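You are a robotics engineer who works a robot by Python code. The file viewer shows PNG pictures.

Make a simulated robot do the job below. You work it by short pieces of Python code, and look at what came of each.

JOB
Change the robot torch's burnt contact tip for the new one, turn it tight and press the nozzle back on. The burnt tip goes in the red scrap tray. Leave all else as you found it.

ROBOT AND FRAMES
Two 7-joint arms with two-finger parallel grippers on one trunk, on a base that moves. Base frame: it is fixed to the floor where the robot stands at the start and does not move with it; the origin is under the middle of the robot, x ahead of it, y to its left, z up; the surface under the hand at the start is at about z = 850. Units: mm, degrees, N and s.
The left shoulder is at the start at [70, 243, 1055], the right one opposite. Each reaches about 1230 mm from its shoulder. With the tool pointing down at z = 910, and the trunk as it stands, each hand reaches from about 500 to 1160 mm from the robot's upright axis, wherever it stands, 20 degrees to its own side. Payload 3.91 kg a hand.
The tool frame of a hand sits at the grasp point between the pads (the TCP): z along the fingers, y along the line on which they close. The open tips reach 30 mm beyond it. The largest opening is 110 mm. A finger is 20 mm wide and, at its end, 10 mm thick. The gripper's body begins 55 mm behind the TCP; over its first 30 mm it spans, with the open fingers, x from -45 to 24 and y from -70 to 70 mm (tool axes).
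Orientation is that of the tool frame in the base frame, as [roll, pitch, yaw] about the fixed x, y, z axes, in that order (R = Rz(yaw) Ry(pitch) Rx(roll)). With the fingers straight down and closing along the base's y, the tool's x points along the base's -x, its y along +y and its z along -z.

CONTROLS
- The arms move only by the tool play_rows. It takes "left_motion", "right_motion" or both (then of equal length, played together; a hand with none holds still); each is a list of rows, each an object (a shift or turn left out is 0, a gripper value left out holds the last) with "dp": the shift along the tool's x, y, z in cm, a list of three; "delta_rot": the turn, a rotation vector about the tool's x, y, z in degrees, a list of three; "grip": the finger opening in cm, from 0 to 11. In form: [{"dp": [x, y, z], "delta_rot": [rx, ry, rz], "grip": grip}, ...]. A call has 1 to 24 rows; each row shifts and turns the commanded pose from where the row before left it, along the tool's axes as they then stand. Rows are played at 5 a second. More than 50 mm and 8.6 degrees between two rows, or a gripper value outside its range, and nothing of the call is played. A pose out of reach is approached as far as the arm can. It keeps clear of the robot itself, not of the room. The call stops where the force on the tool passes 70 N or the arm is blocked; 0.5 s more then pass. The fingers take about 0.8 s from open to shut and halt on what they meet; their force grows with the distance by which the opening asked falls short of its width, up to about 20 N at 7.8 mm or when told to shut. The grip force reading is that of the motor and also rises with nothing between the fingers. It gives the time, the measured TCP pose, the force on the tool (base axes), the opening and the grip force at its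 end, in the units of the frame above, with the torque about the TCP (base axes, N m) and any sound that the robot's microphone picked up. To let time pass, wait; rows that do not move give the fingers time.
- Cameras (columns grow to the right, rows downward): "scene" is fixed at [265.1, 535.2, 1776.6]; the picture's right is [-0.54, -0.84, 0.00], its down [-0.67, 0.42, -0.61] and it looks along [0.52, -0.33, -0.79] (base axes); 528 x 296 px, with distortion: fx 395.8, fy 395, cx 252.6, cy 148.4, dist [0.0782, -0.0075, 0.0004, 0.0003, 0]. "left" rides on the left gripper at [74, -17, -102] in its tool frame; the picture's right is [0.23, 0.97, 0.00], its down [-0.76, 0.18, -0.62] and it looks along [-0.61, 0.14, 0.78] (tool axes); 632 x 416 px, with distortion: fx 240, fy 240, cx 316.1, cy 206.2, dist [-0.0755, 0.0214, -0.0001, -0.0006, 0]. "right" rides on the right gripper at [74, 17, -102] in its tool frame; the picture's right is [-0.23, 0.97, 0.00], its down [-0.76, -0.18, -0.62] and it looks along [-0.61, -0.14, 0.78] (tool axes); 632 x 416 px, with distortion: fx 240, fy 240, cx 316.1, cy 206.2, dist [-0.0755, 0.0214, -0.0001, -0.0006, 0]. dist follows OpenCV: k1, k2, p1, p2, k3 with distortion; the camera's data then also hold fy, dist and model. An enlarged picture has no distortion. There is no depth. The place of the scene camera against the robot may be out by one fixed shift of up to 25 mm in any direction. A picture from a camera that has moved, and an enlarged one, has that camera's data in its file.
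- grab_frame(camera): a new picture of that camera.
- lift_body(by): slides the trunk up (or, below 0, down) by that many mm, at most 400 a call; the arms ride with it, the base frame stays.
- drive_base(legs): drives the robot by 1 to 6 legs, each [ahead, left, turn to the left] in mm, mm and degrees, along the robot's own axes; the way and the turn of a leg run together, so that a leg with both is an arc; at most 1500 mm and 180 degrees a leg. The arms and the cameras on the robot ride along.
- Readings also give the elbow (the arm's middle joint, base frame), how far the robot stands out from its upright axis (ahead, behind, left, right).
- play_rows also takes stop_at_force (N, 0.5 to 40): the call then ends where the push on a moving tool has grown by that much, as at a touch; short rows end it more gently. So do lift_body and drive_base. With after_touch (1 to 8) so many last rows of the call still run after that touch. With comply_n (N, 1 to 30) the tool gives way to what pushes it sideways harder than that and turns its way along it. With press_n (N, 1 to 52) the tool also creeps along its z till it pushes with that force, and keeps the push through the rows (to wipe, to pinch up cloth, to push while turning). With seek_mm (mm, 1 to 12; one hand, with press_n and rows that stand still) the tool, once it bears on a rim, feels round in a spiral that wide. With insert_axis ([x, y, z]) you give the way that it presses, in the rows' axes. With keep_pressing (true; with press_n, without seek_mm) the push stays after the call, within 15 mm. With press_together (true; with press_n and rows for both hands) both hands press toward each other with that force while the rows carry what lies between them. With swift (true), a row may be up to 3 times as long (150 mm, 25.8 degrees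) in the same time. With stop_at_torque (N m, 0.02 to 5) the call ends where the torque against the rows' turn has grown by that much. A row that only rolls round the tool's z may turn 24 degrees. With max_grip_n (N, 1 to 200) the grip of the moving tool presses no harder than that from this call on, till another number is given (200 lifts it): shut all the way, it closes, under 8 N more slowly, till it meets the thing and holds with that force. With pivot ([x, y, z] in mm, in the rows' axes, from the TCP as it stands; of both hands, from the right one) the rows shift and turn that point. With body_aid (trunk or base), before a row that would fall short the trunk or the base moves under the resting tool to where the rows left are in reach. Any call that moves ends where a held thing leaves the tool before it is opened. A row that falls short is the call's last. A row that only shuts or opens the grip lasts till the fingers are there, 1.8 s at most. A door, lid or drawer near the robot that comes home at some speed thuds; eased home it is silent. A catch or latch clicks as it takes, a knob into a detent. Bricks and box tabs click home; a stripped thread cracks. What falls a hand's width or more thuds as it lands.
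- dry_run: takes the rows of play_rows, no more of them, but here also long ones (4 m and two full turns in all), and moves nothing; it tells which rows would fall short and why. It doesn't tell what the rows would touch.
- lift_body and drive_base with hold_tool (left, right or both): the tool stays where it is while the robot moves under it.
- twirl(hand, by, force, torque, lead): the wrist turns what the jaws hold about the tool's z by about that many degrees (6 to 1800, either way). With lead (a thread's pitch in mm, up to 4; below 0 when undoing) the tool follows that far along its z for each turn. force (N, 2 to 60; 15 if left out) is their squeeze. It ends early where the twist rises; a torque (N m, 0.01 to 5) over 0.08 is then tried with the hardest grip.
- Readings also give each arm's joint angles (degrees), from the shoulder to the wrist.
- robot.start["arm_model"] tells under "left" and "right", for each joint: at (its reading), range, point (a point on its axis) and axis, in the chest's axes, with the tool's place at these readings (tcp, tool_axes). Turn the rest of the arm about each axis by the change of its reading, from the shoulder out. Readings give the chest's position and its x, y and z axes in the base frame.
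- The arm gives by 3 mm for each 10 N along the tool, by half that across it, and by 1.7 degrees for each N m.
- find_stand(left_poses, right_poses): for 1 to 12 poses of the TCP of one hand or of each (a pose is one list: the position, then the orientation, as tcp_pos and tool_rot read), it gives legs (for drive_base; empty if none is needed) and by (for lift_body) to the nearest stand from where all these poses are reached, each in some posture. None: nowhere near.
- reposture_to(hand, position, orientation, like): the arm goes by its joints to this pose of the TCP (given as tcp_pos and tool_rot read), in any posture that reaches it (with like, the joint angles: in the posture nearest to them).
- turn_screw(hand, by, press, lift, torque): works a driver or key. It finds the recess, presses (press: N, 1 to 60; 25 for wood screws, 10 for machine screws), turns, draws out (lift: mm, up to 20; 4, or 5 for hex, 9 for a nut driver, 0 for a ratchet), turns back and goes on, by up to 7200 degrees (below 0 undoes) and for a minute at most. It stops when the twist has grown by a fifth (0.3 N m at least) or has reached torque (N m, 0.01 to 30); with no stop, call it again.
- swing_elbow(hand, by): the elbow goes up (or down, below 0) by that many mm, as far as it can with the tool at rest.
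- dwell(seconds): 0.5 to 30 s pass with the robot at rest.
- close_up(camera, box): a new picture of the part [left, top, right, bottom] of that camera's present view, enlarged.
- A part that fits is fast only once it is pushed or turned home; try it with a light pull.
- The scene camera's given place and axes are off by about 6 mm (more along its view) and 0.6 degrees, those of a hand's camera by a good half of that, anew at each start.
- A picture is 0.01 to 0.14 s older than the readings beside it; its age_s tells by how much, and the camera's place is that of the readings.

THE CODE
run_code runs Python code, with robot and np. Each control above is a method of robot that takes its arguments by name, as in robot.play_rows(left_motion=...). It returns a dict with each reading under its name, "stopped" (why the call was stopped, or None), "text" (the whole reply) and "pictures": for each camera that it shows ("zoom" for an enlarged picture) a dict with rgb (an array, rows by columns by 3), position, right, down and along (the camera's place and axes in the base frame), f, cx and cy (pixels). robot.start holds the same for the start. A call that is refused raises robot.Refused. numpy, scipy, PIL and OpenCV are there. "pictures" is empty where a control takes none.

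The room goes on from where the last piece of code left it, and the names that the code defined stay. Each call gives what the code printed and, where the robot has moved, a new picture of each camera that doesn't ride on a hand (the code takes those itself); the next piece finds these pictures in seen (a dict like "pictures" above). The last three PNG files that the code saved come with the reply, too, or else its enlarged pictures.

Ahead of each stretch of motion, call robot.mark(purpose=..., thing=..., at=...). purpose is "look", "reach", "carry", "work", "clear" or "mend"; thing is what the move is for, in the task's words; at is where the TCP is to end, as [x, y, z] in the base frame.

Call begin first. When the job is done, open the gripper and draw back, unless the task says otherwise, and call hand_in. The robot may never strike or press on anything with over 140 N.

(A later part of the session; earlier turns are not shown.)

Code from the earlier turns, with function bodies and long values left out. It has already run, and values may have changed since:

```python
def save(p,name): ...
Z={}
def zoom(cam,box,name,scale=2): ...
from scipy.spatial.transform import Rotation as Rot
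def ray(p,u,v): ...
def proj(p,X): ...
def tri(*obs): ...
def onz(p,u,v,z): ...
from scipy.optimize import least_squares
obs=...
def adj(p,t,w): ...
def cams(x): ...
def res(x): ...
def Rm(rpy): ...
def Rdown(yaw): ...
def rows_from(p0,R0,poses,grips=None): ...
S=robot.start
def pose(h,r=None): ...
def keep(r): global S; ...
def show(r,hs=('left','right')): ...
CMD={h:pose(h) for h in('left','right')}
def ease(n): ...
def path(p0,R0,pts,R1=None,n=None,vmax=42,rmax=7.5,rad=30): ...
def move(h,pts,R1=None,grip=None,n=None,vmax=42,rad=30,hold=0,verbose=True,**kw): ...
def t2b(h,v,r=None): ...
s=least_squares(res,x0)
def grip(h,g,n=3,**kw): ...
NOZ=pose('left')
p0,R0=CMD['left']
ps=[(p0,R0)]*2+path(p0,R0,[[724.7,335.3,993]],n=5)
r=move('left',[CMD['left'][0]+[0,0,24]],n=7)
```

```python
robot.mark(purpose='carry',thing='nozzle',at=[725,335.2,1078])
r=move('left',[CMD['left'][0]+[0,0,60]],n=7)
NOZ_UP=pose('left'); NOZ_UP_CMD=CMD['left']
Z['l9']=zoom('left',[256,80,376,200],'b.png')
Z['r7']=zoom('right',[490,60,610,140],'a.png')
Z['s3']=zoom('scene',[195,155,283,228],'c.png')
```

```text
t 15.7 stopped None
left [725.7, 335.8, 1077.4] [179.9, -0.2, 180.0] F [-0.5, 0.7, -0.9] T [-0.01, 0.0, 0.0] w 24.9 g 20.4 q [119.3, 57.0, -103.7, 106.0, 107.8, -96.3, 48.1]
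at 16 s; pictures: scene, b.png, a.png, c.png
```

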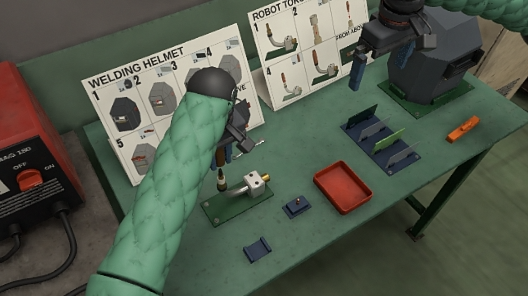

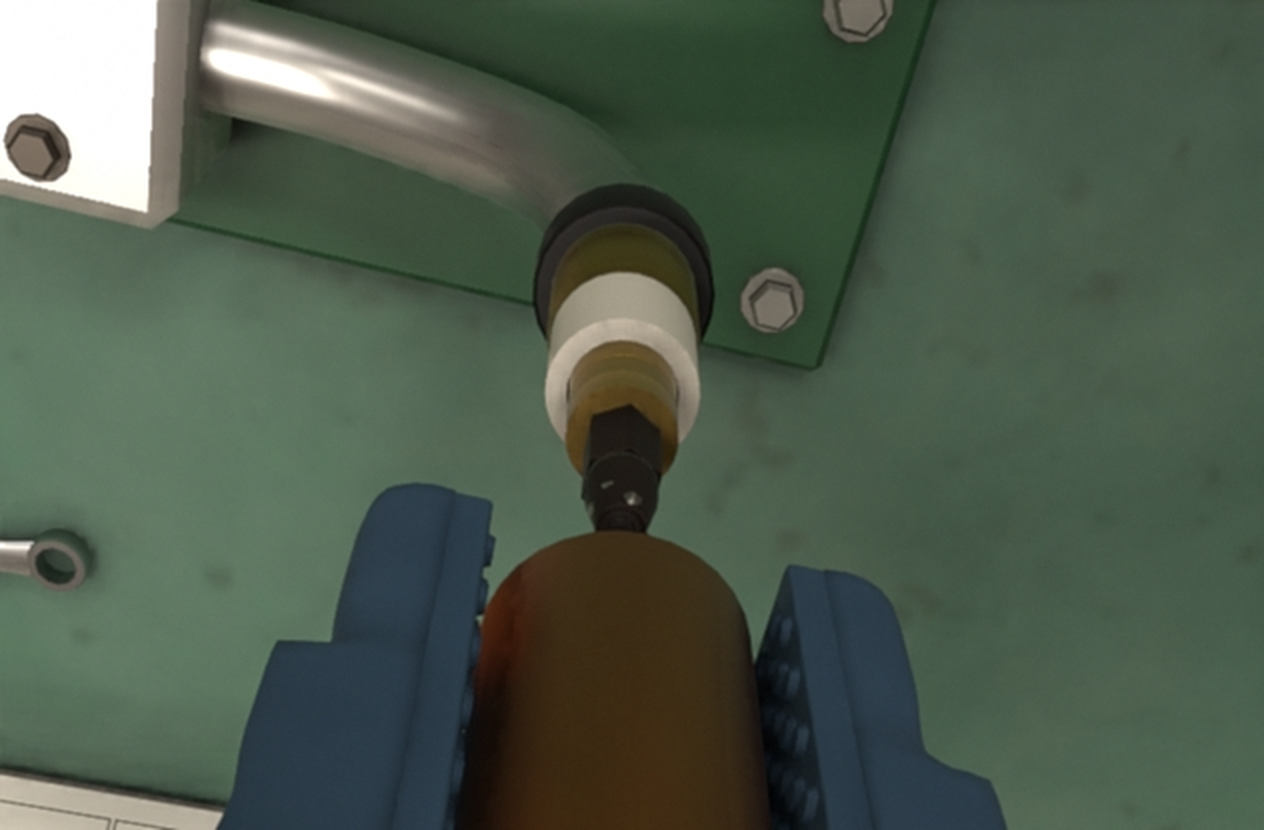

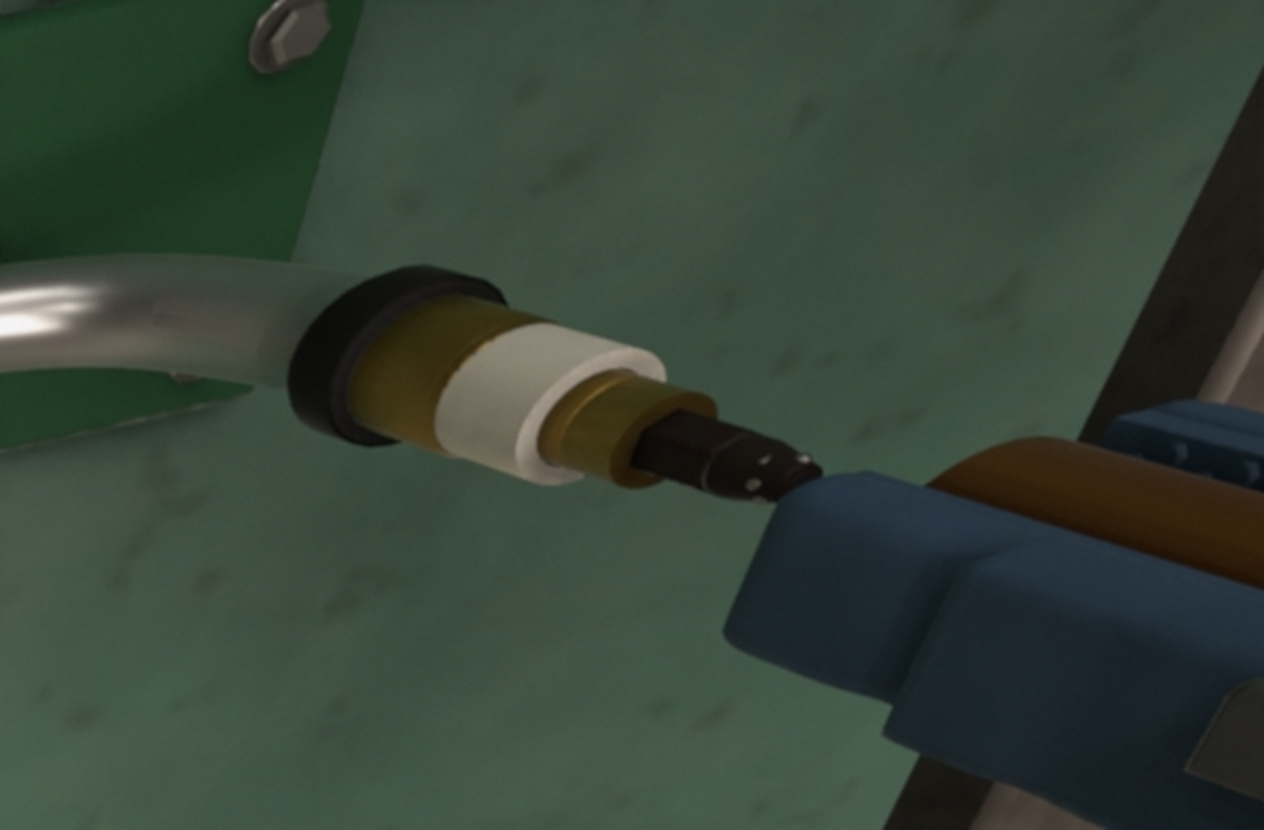

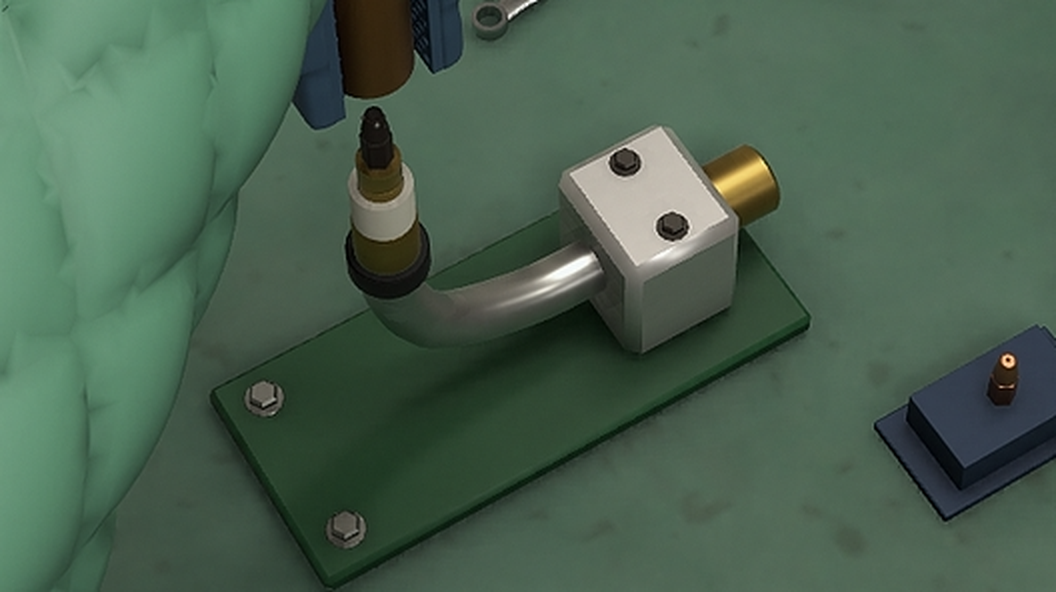

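```python
C=cams(s.x)
def zaxis(p,u,v,xy=(725.4,335.0)):
    o,d=ray(p,u,v); t=((np.array(xy)-o[:2])@d[:2])/(d[:2]@d[:2]); return o+t*d
print('holder top',zaxis(C['l9'],622,437),zaxis(C['r7'],664,438))
print('hex top',zaxis(C['l9'],621,484),zaxis(C['r7'],738,465))
print('tip top',zaxis(C['s3'],373,114),zaxis(C['s_torch'],373,108))
print('diff top',zaxis(C['l9'],622,388),zaxis(C['r7'],592,417))
def move2(lp,lR,rp,rR,lg=None,rg=None,n=None,rad=40,**kw):
    a=path(*CMD['left'],lp,lR,rad=rad); b=path(*CMD['right'],rp,rR,rad=rad); n=n or max(len(a),len(b))
    a=path(*CMD['left'],lp,lR,n=n,rad=rad); b=path(*CMD['right'],rp,rR,n=n,rad=rad)
    r=keep(robot.play_rows(left_motion=rows_from(*CMD['left'],a,[lg]*n),right_motion=rows_from(*CMD['right'],b,[rg]*n),**kw))
    if r['stopped'] is None: CMD['left']=a[-1]; CMD['right']=b[-1]
    else: CMD['left']=pose('left'); CMD['right']=pose('right')
    show(r); return r
robot.mark(purpose='reach',thing='burnt contact tip',at=[725.4,335,1036])
r=move2([[635,545,1100]],Rdown(180),[[725.4,335,1125],[725.4,335,1075]],Rdown(180),rg=2.4,rad=45)
print(r['text'])
Z['r8']=zoom('right',[256,100,376,200],'a.png')
p=robot.grab_frame(camera='left')['pictures']['left']; save(p,'b.png')
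Z['s4']=zoom('scene',[195,155,283,228],'c.png')
```

```text
holder top [ 725.32  335.34 1007.64] [ 726.53  334.42 1002.59]
hex top [ 725.34  335.28 1019.45] [ 726.83  334.26 1015.35]
tip top [ 725.53  335.29 1025.63] [ 725.46  335.13 1028.52]
diff top [725.33 335.3  993.89] [726.74 334.31 990.02]
t 19.6 stopped None
left [635.7, 544.7, 1101.9] [179.9, -0.2, 180.0] F [0.0, 0.5, -0.7] T [-0.02, 0.01, 0.01] w 24.9 g 20.2 q [125.3, 76.6, -103.4, 107.7, 103.8, -107.3, 32.2]
right [726.4, 335.1, 1075.4] [-180.0, -0.1, -180.0] F [-0.4, -0.2, 0.3] T [0.02, 0.02, 0.0] w 23.9 g 0.0 q [108.6, -5.7, -89.9, 71.6, -72.1, 93.8, -102.0]
clock: 19.6
left_tcp_pos: [635.7, 544.7, 1101.9]
left_tool_rot: [179.9, -0.2, 180.0]
left_contact_force: [0.0, 0.5, -0.7]
left_torque: [-0.02, 0.01, 0.01]
left_width: 24.9
left_gripper_force: 20.2
left_joint angles: [125.3, 76.6, -103.4, 107.7, 103.8, -107.3, 32.2]
left_elbow: [205.7, 757.3, 1139.9]
right_tcp_pos: [726.4, 335.1, 1075.4]
right_tool_rot: [-180.0, -0.1, -180.0]
right_contact_force: [-0.4, -0.2, 0.3]
right_torque: [0.02, 0.02, 0.0]
right_width: 23.9
right_gripper_force: 0.0
right_joint angles: [108.6, -5.7, -89.9, 71.6, -72.1, 93.8, -102.0]
right_elbow: [576.9, -150.7, 1230.0]
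left joints allow a turn about the tool's z of: [200.0, -140.0]
right joints allow a turn about the tool's z of: [290.0, -70.0]
trunk travel left (down, up): [-501.0, 439.0]
robot x, y, heading: [-1.1, -0.2, -0.0]
stands out: [777.0, 270.0, 851.0, 311.0]
chest position: [8.5, 6.2, 1056.1]
chest axes: [[1.0, 0.0, -0.0089], [0.0, 1.0, -0.006], [0.0089, 0.006, 0.9999]]
at 20 s; pictures: scene, a.png, b.png, c.png
```

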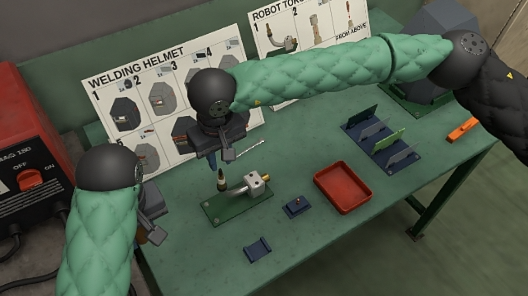

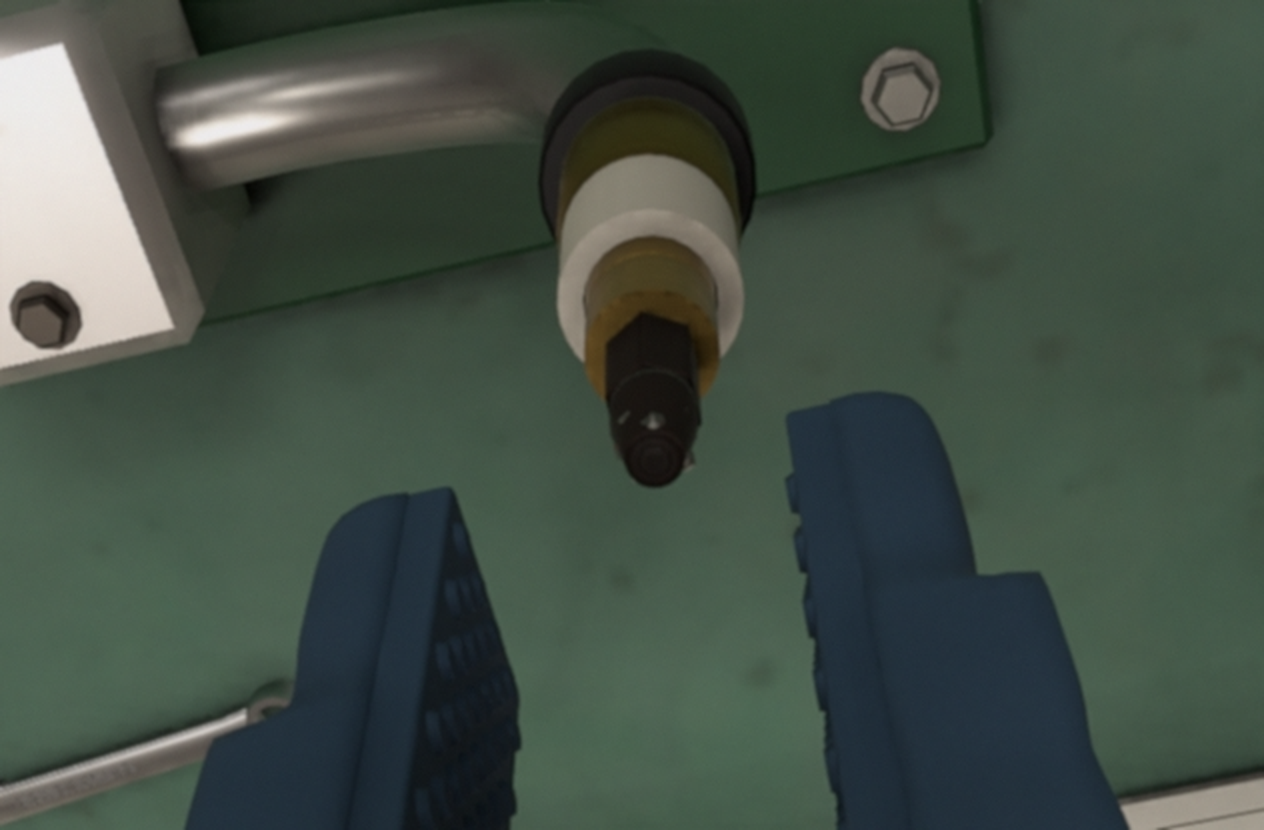

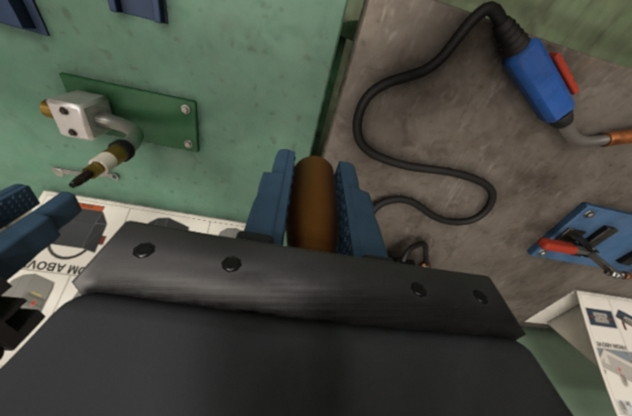

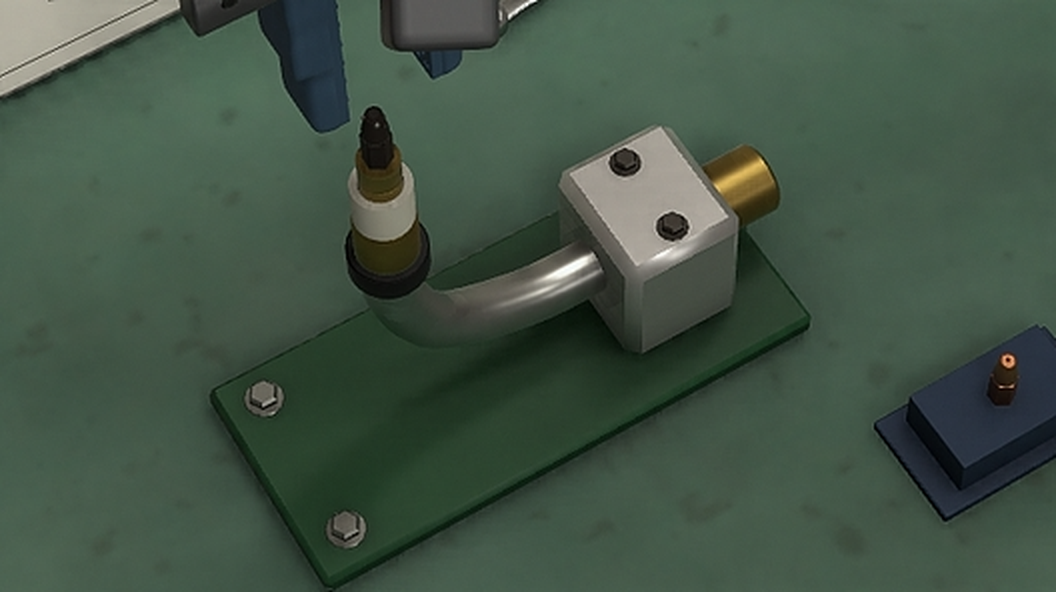

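```python
Z['l10']=zoom('left',[10,130,150,230],'a.png')
RS={'r8':S}
Z['r9']=zoom('right',[291,120,345,170],'b.png')
for v,o in (([10,-12,30],(452,488)),([10,12,30],(786,414)),([-10,-12,30],(518,690))):
    print(v,proj(Z['r8'],t2b('right',v)),o)
    p,R=pose('right'); X=onz(Z['r8'],*o,p[2]-30); print('   ',R.T@(X-p))
```

```text
[10, -12, 30] [459.5  525.86] (452, 488)
    [ 13.15 -11.66  30.02]
[10, 12, 30] [771.89 459.89] (786, 414)
    [13.34 13.67 30.02]
[-10, -12, 30] [528.25 738.87] (518, 690)
    [ -5.22 -11.57  29.99]
at 20 s; pictures: a.png, b.png
```

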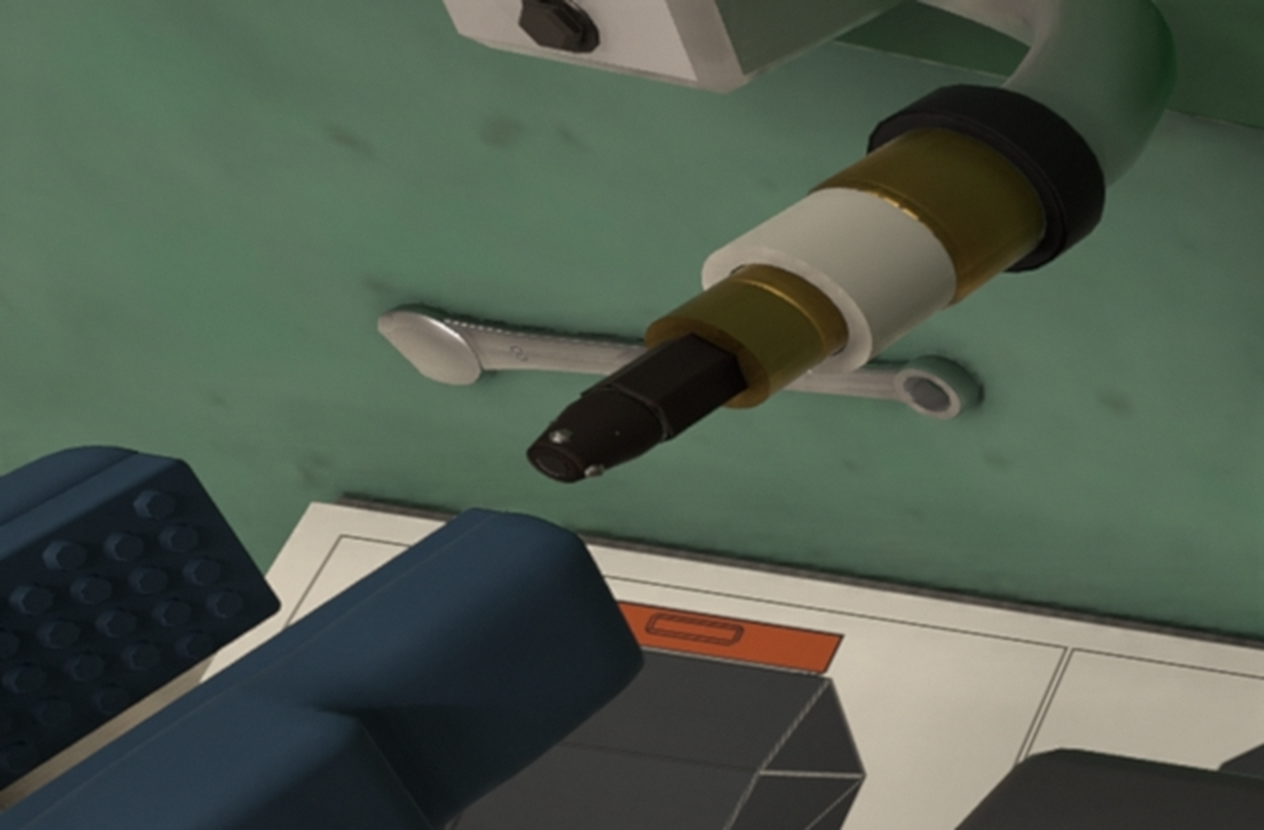

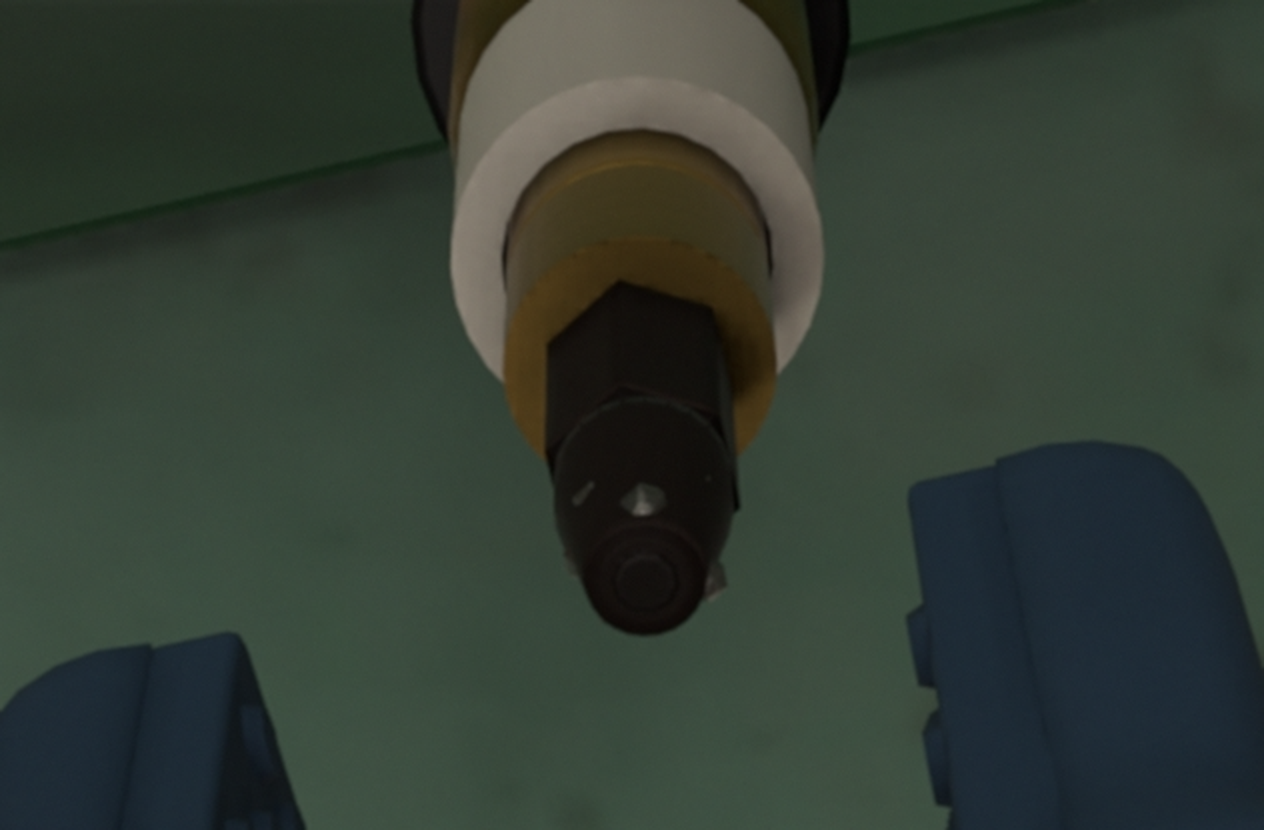

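```python
def camR(p): return np.array([p['right'],p['down'],p['along']]).T
EXT={}
p_,R_=pose('right',RS['r8']); EXT['r']=(R_.T@(Z['r8']['position']-p_),R_.T@camR(Z['r8']))
p_,R_=pose('left',RS['r8']); EXT['l']=(R_.T@(Z['l10']['position']-p_),R_.T@camR(Z['l10']))
print(EXT)
def toolpose(k):
    t,Rc=EXT[k[0]]; R=camR(Z[k])@Rc.T; return Z[k]['position']-R@t,R
OB={i:list(o) for i,o in enumerate(obs)}
OB['tiptop']=[('r8',655,459),('l10',555,461),('s4',373,114)]
OB['holdtop']=[('r8',652,350),('l10',708,359),('l9',622,437),('r7',664,438)]
OB['difftop']=[('r8',650,296),('l10',787,307),('l9',622,388),('r7',592,417)]
OB['bolt2']=[('r8',903,96),('l9',773,305),('s_torch',263,395),('l1',718,285),('l2',741,213)]
OB[4]+=[('r8',42,319),('l10',543,22),('l9',33,151),('l2',149,130)]
OB['ring']=[('l10',927,390),('l9',59,563),('s_span',350,385),('l1',289,437),('l2',213,386)]
OB[2]+=[('r7',301,35)]
# finger corners: (pose picture, width, sx, sy, picture, u, v)
FO=[('r8',23.9,1,-1,'r8',452,488),('r8',23.9,-1,-1,'r8',518,690),('r8',23.9,1,1,'r8',786,414),
    ('r8',23.9,1,-1,'l10',182,458),('r8',23.9,-1,-1,'l10',280,607),('r8',23.9,1,1,'l10',472,508),
    ('l1',50.5,1,-1,'l1',461,371),('l1',50.5,1,1,'l1',806,446),('l1',50.5,-1,1,'l1',765,545),
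    ('l_torch',110,1,-1,'l_torch',1240,450),('l_torch',110,-1,-1,'l_torch',1243,680),
    ('l2',36.3,1,-1,'l2',510,211),('l2',36.3,1,1,'l2',763,265),('l2',36.3,-1,1,'l2',726,372),
    ('r_torch',109.8,1,1,'r_torch',182,737),('l2',36.3,1,1,'r2',655,347)]
GROUP={'l_tip':'l_torch','r2':'r_torch','r7':'r_torch','r9':'r8'}
def bundle():
    global CAL,PT,POFF,FP
    keys=list(OB); gs=sorted({GROUP.get(k,k) for o in OB.values() for k,_,_ in o if k[0]!='s'}|{GROUP.get(f[i],f[i]) for f in FO for i in (0,4) if f[i][0]!='s'})
    def unpack(x):
        cal={'s':x[0:6],'l':x[6:12],'r':x[12:18]}; fp=x[18:21]; n=21
        po={g:x[n+6*i:n+6*i+6] for i,g in enumerate(gs)}; n+=6*len(gs)
        pt={k:x[n+3*i:n+3*i+3] for i,k in enumerate(keys)}
        return cal,fp,po,pt
    def res(x):
        cal,fp,po,pt=unpack(x); out=[]; cc={}
        def cam(k):
            if k not in cc: cc[k]=corr(k,cal,po)
            return cc[k]
        for key in keys:
            for k,u,v in OB[key]: out+=list((proj(cam(k),pt[key])-[u,v])/2.5)
        for kp,w,sx,sy,k,u,v in FO:
            p,R=toolpose(kp); d=po[GROUP.get(kp,kp)]; R=Rot.from_rotvec(np.radians(d[3:])).as_matrix()@R
            X=p+d[:3]+R@np.array([sx*(9.5+fp[0]),sy*(w/2+0.5+fp[1]),30+fp[2]])
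            out+=list((proj(cam(k),X)-[u,v])/3)
        out+=list(x[0:3]/15)+list(x[3:6]/0.4)+list(x[6:9]/2.2)+list(x[9:12]/0.22)+list(x[12:15]/2.2)+list(x[15:18]/0.22)+list(fp/[0.7,0.7,0.7])
        for g in gs: out+=list(po[g][:3]/0.6)+list(po[g][3:]/0.08)
        return np.array(out)
    x0=np.r_[np.zeros(21+6*len(gs)),np.concatenate([tri(*[(Z[k],u,v) for k,u,v in OB[key]])[0] for key in keys])]
    sol=least_squares(res,x0); CAL,FP,POFF,PT=unpack(sol.x)
    print('cost',sol.cost,len(sol.fun),'max',np.abs(sol.fun).max(),np.argmax(np.abs(sol.fun)))
def corr(k,cal=None,po=None):
    cal=CAL if cal is None else cal; po=POFF if po is None else po
    p=Z[k]; c=cal[k[0]]; Rc=camR(p)
    q=adj(p,Rc@c[:3],Rc@c[3:])
    g=GROUP.get(k,k)
    if k[0]!='s' and g in po:
        d=po[g]; tp=toolpose(k)[0]; Rw=Rot.from_rotvec(np.radians(d[3:])).as_matrix()
        q=adj(q,tp+d[:3]+Rw@(q['position']-tp)-q['position'],d[3:])
    return q
bundle(); print(CAL,FP); 
for k in PT: print(k,PT[k])
for k in POFF: print(k,POFF[k])
p,R=toolpose('r8'); d=POFF['r8']; print('r8 pose',p+d[:3])
```

```text
{'r': (array([  76.28,   17.1 , -102.07]), array([[-0.23, -0.76, -0.61],
       [ 0.97, -0.18, -0.14],
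       [ 0.  , -0.62,  0.78]])), 'l': (array([ 73.74, -17.13, -98.57]), array([[ 0.23, -0.76, -0.61],
       [ 0.97,  0.18,  0.14],
       [ 0.  , -0.62,  0.78]]))}
cost 33.69053284479453 223 max 1.874467102447473 158
{'s': array([-4.7 ,  9.74,  9.43, -0.68, -0.08, -0.55]), 'l': array([ 1.04,  0.34, -0.17, -0.4 ,  0.14, -0.11]), 'r': array([-1.13,  3.87,  0.77,  0.19,  0.38, -0.01])} [0.07 0.28 0.19]
0 [ 727.17  335.67 1029.41]
1 [627.64 175.88 891.71]
2 [700.4  371.87 861.96]
3 [713.15 244.64 912.45]
4 [741.56 244.6  912.55]
5 [688.5  384.98 855.2 ]
6 [689.18 207.15 856.16]
7 [608.31 209.53 851.41]
8 [608.43 142.36 852.7 ]
9 [613.03 200.71 869.29]
10 [613.14 151.18 869.42]
tiptop [ 727.7   335.72 1025.71]
holdtop [ 727.26  335.96 1003.92]
difftop [727.11 335.93 991.01]
bolt2 [755.07 372.19 860.65]
ring [848.19 234.64 856.07]
l1 [-0.06  0.53 -0.09  0.04 -0.02 -0.01]
l10 [ 0.5   0.14  0.09 -0.01 -0.02  0.05]
l2 [ 0.43 -0.57 -1.    0.01 -0.02  0.  ]
l9 [-0.78 -0.4  -0.07 -0.06  0.04 -0.03]
l_torch [ 0.4   0.06 -0.13  0.02 -0.04  0.03]
r8 [-0.21 -0.02  0.9   0.01 -0.01 -0.  ]
r_torch [-0.28  0.25  0.32  0.05  0.04  0.04]
r8 pose [ 726.19  335.08 1076.3 ]
at 20 s; pictures: none, as the robot has not moved
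```

```python
def nomR(sg):
    r=np.array([0.2265*sg,0.974,0]); a=np.array([-0.6061,0.1404*sg,0.7829]); a/=np.linalg.norm(a); r-=a*(r@a); r/=np.linalg.norm(r); d=np.cross(a,r)
    return np.array([r,d,a]).T
EXT={'l':(np.array([74,-17,-102.]),nomR(1)),'r':(np.array([74,17,-102.]),nomR(-1))}
rd={'l_torch':[597.5,555.3,1188.1],'l1':[722.0,333.7,1073.2],'l2':[725.4,335.4,994.3],'l3':[724.7,335.4,993.4],'l4':[724.9,335.1,1012.6],'l6':[724.0,334.8,1024.6],'l7':[726,335.1,994.2],'l8':[726,333.9,1016.3],'l9':[725.7,335.8,1077.4],'l10':[635.7,544.7,1101.9],'r_torch':[641.3,10.2,1242],'r2':[641.2,10.2,1242.1],'r3':[641.7,10.5,1241.7],'r7':[641.3,10.2,1242],'r8':[726.4,335.1,1075.4],'r9':[726.4,335.1,1075.4]}
for k in rd:
    p,R=toolpose(k); print(k,p,p-rd[k],Rot.from_matrix(R).as_euler('xyz',degrees=True),Z[k]['age_s'])
print(robot.close_up(camera='right',box=[291,120,345,170]).keys())
print(CMD)
```

```text
l_torch [ 595.9  555.3 1186.9] [-1.6 -0.  -1.2] [-179.98    0.   -179.98] 0.038
l1 [ 723.63  333.37 1072.31] [ 1.63 -0.33 -0.89] [ 179.98   -0.07 -179.89] 0.041
l2 [725.83 335.08 994.  ] [ 0.43 -0.32 -0.3 ] [-179.94   -0.14 -179.93] 0.022
l3 [725.12 337.34 991.74] [ 0.42  1.94 -1.66] [ 179.78   -0.02 -179.9 ] 0.043
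l4 [ 724.61  334.65 1012.03] [-0.29 -0.45 -0.57] [ 179.73   -0.2  -179.86] 0.018
l6 [ 725.9  335.4 1023.1] [ 1.9  0.6 -1.5] [ 179.9     0.29 -179.91] 0.024
l7 [725.97 335.88 992.44] [-0.03  0.78 -1.76] [ 179.94   -0.06 -179.95] 0.016
l8 [ 725.09  335.33 1015.67] [-0.91  1.43 -0.63] [ 179.97   -0.19 -179.79] 0.034
l9 [ 726.79  335.54 1077.3 ] [ 1.09 -0.26 -0.1 ] [ 179.84   -0.11 -179.96] 0.025
l10 [ 635.96  544.54 1098.48] [ 0.26 -0.16 -3.42] [ 179.97   -0.18 -179.93] 0.031
r_torch [ 642.45   10.95 1240.87] [ 1.15  0.75 -1.13] [-179.81    0.09  179.92] 0.028
r2 [ 642.45   11.05 1241.02] [ 1.25  0.85 -1.08] [-179.75    0.04  179.92] 0.044
r3 [ 642.8    11.32 1240.6 ] [ 1.1   0.82 -1.1 ] [-179.73    0.01  179.92] 0.041
r7 [ 642.54   11.03 1240.92] [ 1.24  0.83 -1.08] [-179.75    0.04  179.91] 0.014
r8 [ 724.3   334.88 1075.66] [-2.1  -0.22  0.26] [-179.87    0.02  179.93] 0.02
r9 [ 724.3   334.88 1075.66] [-2.1  -0.22  0.26] [-179.87    0.02  179.93] 0.02
dict_keys(['stopped', 'text', '8.16 times; it has an f, cx and cy of its own', 'pictures'])
{'left': (array([ 635.,  545., 1100.]), array([[-1.,  0.,  0.],
       [ 0.,  1.,  0.],
       [ 0.,  0., -1.]])), 'right': (array([ 725.4,  335. , 1075. ]), array([[-1.,  0.,  0.],
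       [ 0.,  1.,  0.],
       [ 0.,  0., -1.]]))}
at 20 s; pictures: 069_zoom.png
```

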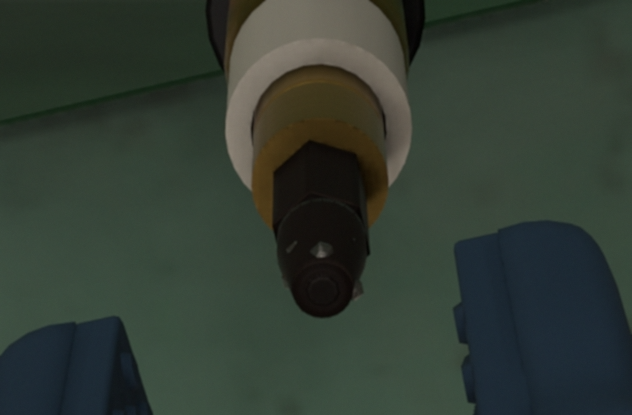

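```python
def intool(k,X):
    p,R=toolpose(k); d=POFF[GROUP.get(k,k)]; R=Rot.from_rotvec(np.radians(d[3:])).as_matrix()@R
    return R.T@(np.array(X)-p-d[:3])
bundle(); print(CAL,FP)
for k in ('tiptop','holdtop','difftop',0,1): print(k,PT[k],intool('r8',PT[k]),intool('l9',PT[k]))
for k in POFF: print(k,POFF[k])
```

```text
cost 29.28977130497997 223 max 1.7662583048076346 169
{'s': array([-5.34, 11.61,  9.6 , -0.63,  0.01, -0.57]), 'l': array([ 1.36, -1.18,  1.36, -0.39, -0.02, -0.14]), 'r': array([-1.53,  2.3 , -0.77,  0.06,  0.24, -0.05])} [ 0.11  0.39 -0.  ]
tiptop [ 726.69  335.49 1024.8 ] [-1.63  0.55 50.48] [-1.03  0.37 52.54]
holdtop [ 726.41  335.54 1002.8 ] [-1.34  0.65 72.48] [-0.81  0.38 74.54]
difftop [726.29 335.47 989.89] [-1.22  0.61 85.39] [-0.72  0.29 87.45]
0 [ 726.34  335.34 1028.17] [-1.28  0.39 47.12] [-0.67  0.22 49.18]
1 [626.87 175.08 890.33] [  98.03 -159.7   185.23] [  98.45 -160.23  187.02]
l1 [-0.25  0.43  0.04  0.02 -0.01 -0.01]
l10 [ 0.29 -0.04  0.5   0.   -0.04  0.04]
l2 [-0.01 -0.57 -0.25 -0.01 -0.01 -0.  ]
l9 [-0.99 -0.49  0.04 -0.07  0.04 -0.03]
l_torch [ 0.34  0.14 -0.09  0.03 -0.04  0.02]
r8 [ 0.73  0.17 -0.38  0.01 -0.01  0.  ]
r_torch [-0.11  0.35  0.16  0.04  0.02  0.04]
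at 20 s; pictures: none, as the robot has not moved
```

```python
r=move('right',[[726.7,335.6,1060],[726.7,335.6,1034.2]],grip=1.6,vmax=14,rad=5)
Z['l11']=zoom('left',[10,130,150,230],'a.png')
Z['r10']=zoom('right',[276,140,356,200],'b.png')
Z['s5']=zoom('scene',[195,155,283,228],'c.png')
```

```text
t 21.1 stopped None
right [726.6, 336.0, 1035.6] [-179.9, -0.2, 180.0] F [-0.6, 0.5, -0.1] T [0.0, 0.01, 0.02] w 15.8 g 0.0 q [106.4, -5.5, -91.3, 73.3, -73.8, 91.7, -101.2]
at 21 s; pictures: scene, a.png, b.png, c.png
```

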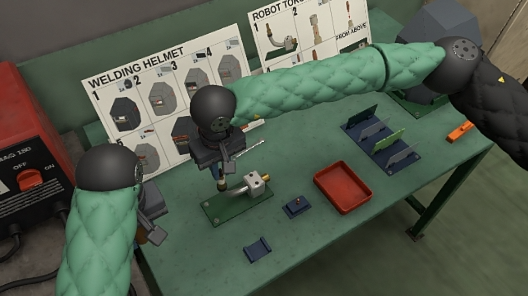

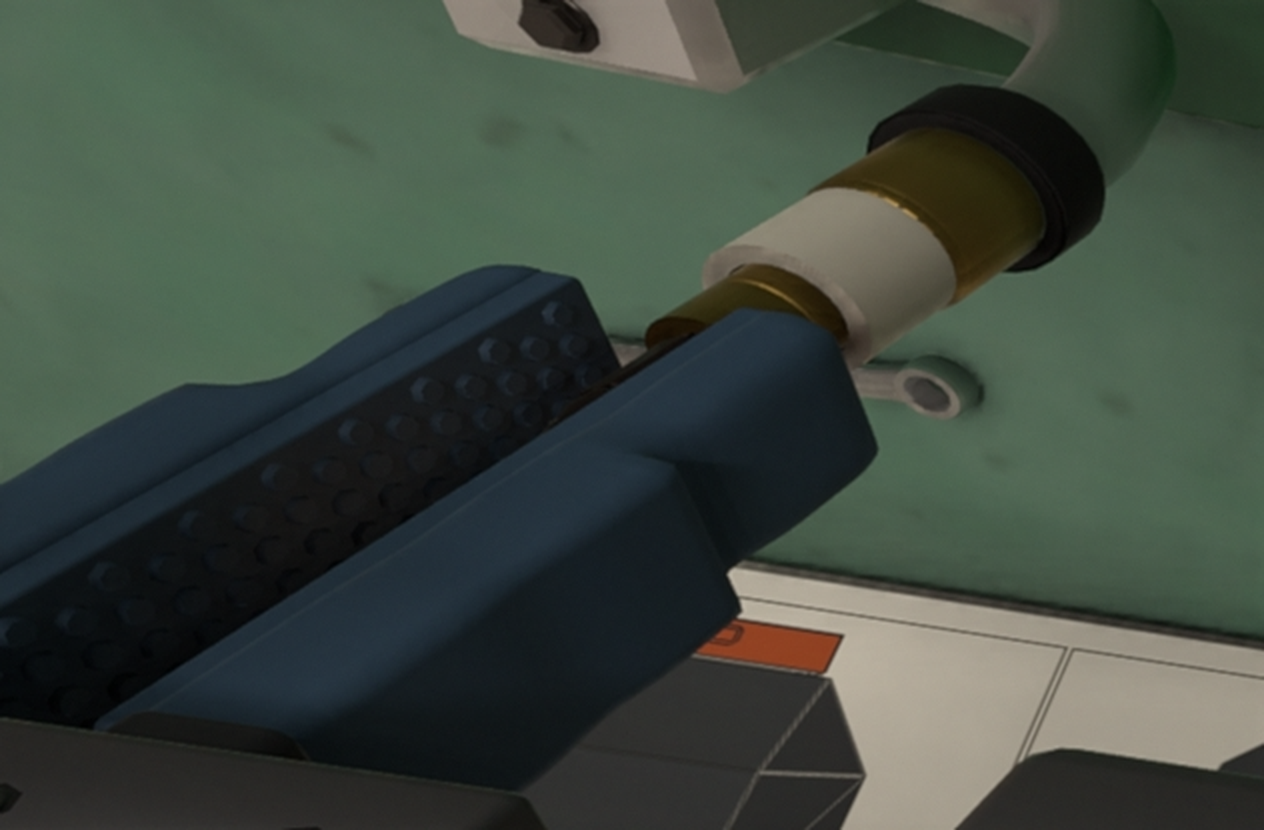

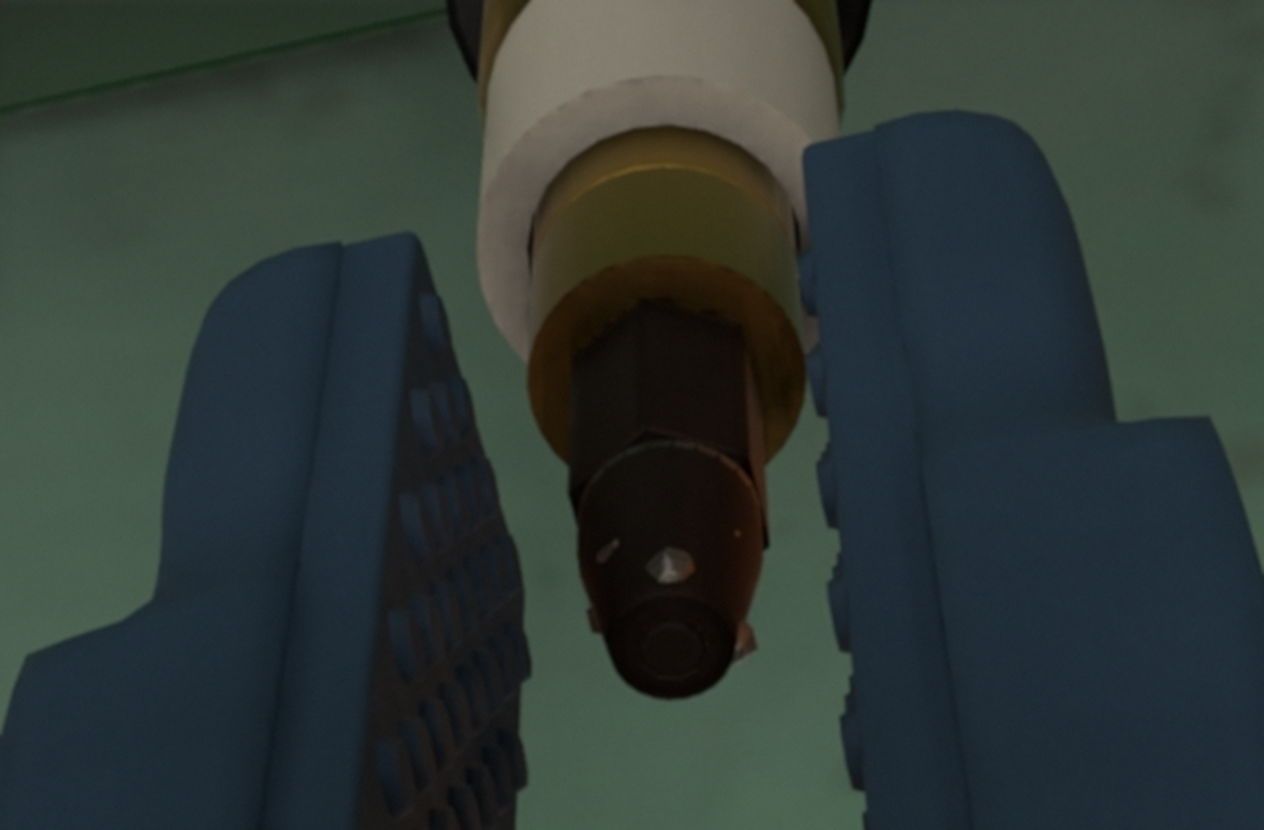

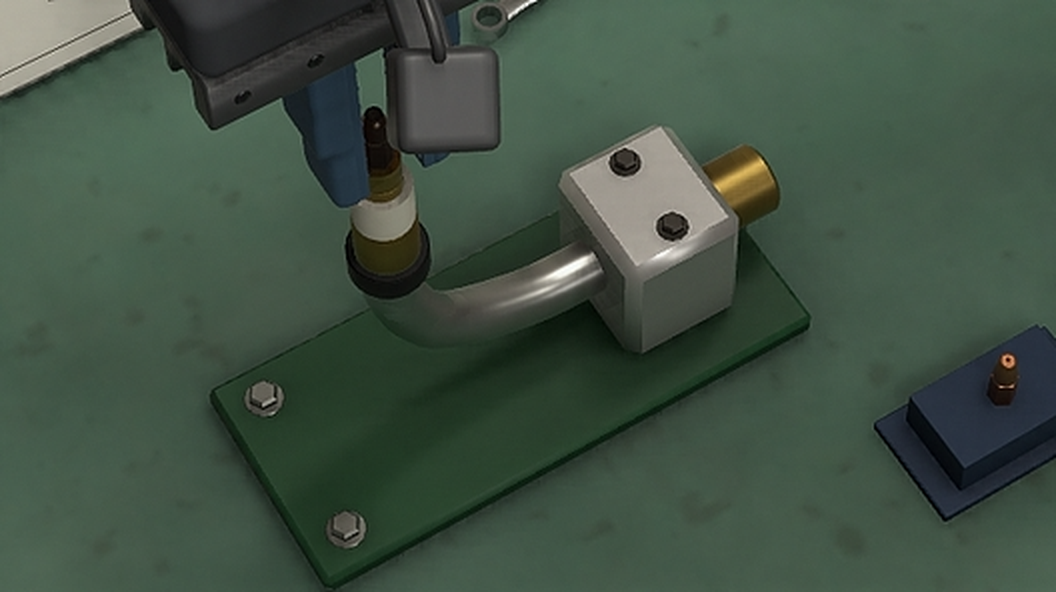

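```python
OB['tiptop'].append(('r10',671,650)); OB['holdtop'].append(('r10',667,378)); OB['difftop'].append(('r10',663,245))
FO+=[('r10',15.8,1,-1,'r10',414,233),('r10',15.8,1,1,'r10',803,147),('r10',15.8,-1,-1,'r10',517,540),('r10',15.8,1,-1,'l11',577,277),('r10',15.8,1,1,'l11',741,309)]
GROUP['l11']='l10'
bundle(); print(CAL,FP)
for k in ('tiptop','holdtop','difftop'): print(k,PT[k],intool('r10',PT[k]),intool('r8',PT[k]))
```

```text
cost 85.98929926103241 245 max 6.826691563438392 171
{'s': array([-6.16, 11.15,  9.74, -0.64,  0.06, -0.57]), 'l': array([ 1.43, -1.13,  1.89, -0.39, -0.09, -0.13]), 'r': array([-1.2 ,  2.84, -1.03,  0.02,  0.16, -0.06])} [-0.49  0.35  0.01]
tiptop [ 727.21  335.22 1024.75] [-2.07  0.14  9.36] [-2.34  0.44 50.4 ]
holdtop [ 726.78  335.29 1002.7 ] [-1.68  0.28 31.41] [-1.91  0.55 72.45]
difftop [726.6  335.22 989.71] [-1.52  0.25 44.41] [-1.72  0.51 85.44]
at 21 s; pictures: none, as the robot has not moved
```

```python
FO=[f for f in FO if f[4:]!=('r10',517,540)]
bundle(); print(CAL,FP)
for k in ('tiptop','holdtop','difftop'): print(k,PT[k],intool('r10',PT[k]),intool('r8',PT[k]))
for kp,w,sx,sy,k,u,v in FO:
    p,R=toolpose(kp); d=POFF[GROUP.get(kp,kp)]; R=Rot.from_rotvec(np.radians(d[3:])).as_matrix()@R
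    X=p+d[:3]+R@np.array([sx*(9.5+FP[0]),sy*(w/2+0.5+FP[1]),30+FP[2]]); print(kp,sx,sy,k,proj(corr(k),X)-[u,v])
```

```text
cost 34.5805519708595 243 max 1.7952903169589722 213
{'s': array([-5.65, 11.14, 10.01, -0.66,  0.04, -0.57]), 'l': array([ 1.42, -1.09,  1.37, -0.35, -0.04, -0.14]), 'r': array([-1.45,  2.27, -0.43,  0.09,  0.22, -0.02])} [ 0.06  0.38 -0.03]
tiptop [ 726.66  335.25 1024.85] [-1.26  0.21  9.36] [-1.68  0.58 50.39]
holdtop [ 726.28  335.33 1002.84] [-0.92  0.37 31.38] [-1.29  0.72 72.4 ]
difftop [726.1  335.28 989.88] [-0.77  0.35 44.34] [-1.11  0.69 85.36]
r8 1 -1 r8 [-0.58 -2.18]
r8 -1 -1 r8 [-0.72  4.46]
r8 1 1 r8 [1.36 0.29]
r8 1 -1 l10 [-2.64  1.12]
r8 -1 -1 l10 [-0.78  0.49]
r8 1 1 l10 [2.01 0.18]
l1 1 -1 l1 [0.83 1.7 ]
l1 1 1 l1 [-1.62 -0.09]
l1 -1 1 l1 [0.23 1.2 ]
l_torch 1 -1 l_torch [1.27 2.67]
l_torch -1 -1 l_torch [ 1.74 -3.12]
l2 1 -1 l2 [-0.32  1.54]
l2 1 1 l2 [-2.23  1.2 ]
l2 -1 1 l2 [-1.58 -3.46]
r_torch 1 1 r_torch [-2.13  1.34]
l2 1 1 r2 [2.12 0.84]
r10 1 -1 r10 [ 1.23 -2.18]
r10 1 1 r10 [-0.21  1.31]
r10 1 -1 l11 [-2.03 -3.01]
r10 1 1 l11 [ 2.15 -4.15]
at 21 s; pictures: none, as the robot has not moved
```

```python
robot.mark(purpose='work',thing='burnt contact tip',at=[727.5,335.9,1034.2])
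r=move('right',[[727.5,335.9,1034.2]],grip=0.0,n=2,hold=3)
Z['r11']=zoom('right',[276,140,356,200],'a.png')
def roll(h,deg,step=15,dz=0,g=None,hold=0,**kw):
    n=int(np.ceil(abs(deg)/step)); p0,R0=CMD[h]
    rows=[{'delta_rot':[0,0,deg/n]} for _ in range(n)]
    if dz:
        for w in rows: w['dp']=[0,0,dz/n/10]
    if g is not None: rows[0]['grip']=g
    rows+=[{}]*hold
    r=keep(robot.play_rows(**{h+'_motion':rows},**kw))
    if r['stopped'] is None: CMD[h]=(p0+R0[:,2]*dz,R0@Rot.from_euler('z',deg,degrees=True).as_matrix())
    else: CMD[h]=(p0,Rdown(r[h+'_tool_rot'][2]))
    show(r,(h,)); return r
r=roll('right',-25,step=6.25); print(r['text'])
Z['r12']=zoom('right',[276,140,356,200],'b.png')
```

```text
t 22.4 stopped None
right [726.7, 336.2, 1036.0] [-179.9, -0.3, 180.0] F [-1.7, 0.5, 2.3] T [0.0, 0.04, 0.01] w 7.9 g 19.8 q [106.3, -5.5, -91.3, 73.1, -73.8, 91.8, -101.3]
t 23.6 stopped None
right [726.3, 335.6, 1035.4] [179.9, -0.2, -155.2] F [-0.4, 2.9, -0.1] T [0.04, 0.0, 0.0] w 7.5 g 20.4 q [105.0, -5.4, -89.4, 73.2, -75.7, 93.1, -125.8]
clock: 23.6
left_tcp_pos: [635.8, 544.8, 1101.9]
left_tool_rot: [179.9, -0.2, 180.0]
left_contact_force: [-0.1, 0.5, -0.9]
left_torque: [-0.02, 0.0, -0.02]
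left_width: 24.9
left_gripper_force: 20.4
left_joint angles: [125.3, 76.6, -103.4, 107.7, 103.8, -107.3, 32.3]
left_elbow: [205.7, 757.3, 1139.9]
right_tcp_pos: [726.3, 335.6, 1035.4]
right_tool_rot: [179.9, -0.2, -155.2]
right_contact_force: [-0.4, 2.9, -0.1]
right_torque: [0.04, 0.0, 0.0]
right_width: 7.5
right_gripper_force: 20.4
right_joint angles: [105.0, -5.4, -89.4, 73.2, -75.7, 93.1, -125.8]
right_elbow: [585.0, -155.2, 1194.9]
right joints allow a turn about the tool's z of: [320.0, -40.0]
trunk travel left (down, up): [-501.0, 439.0]
robot x, y, heading: [-1.1, -0.2, -0.0]
stands out: [778.0, 270.0, 851.0, 310.0]
chest position: [8.6, 6.5, 1056.0]
chest axes: [[1.0, 0.0, -0.009], [0.0, 1.0, -0.0064], [0.009, 0.0064, 0.9999]]
at 24 s; pictures: scene, a.png, b.png
```

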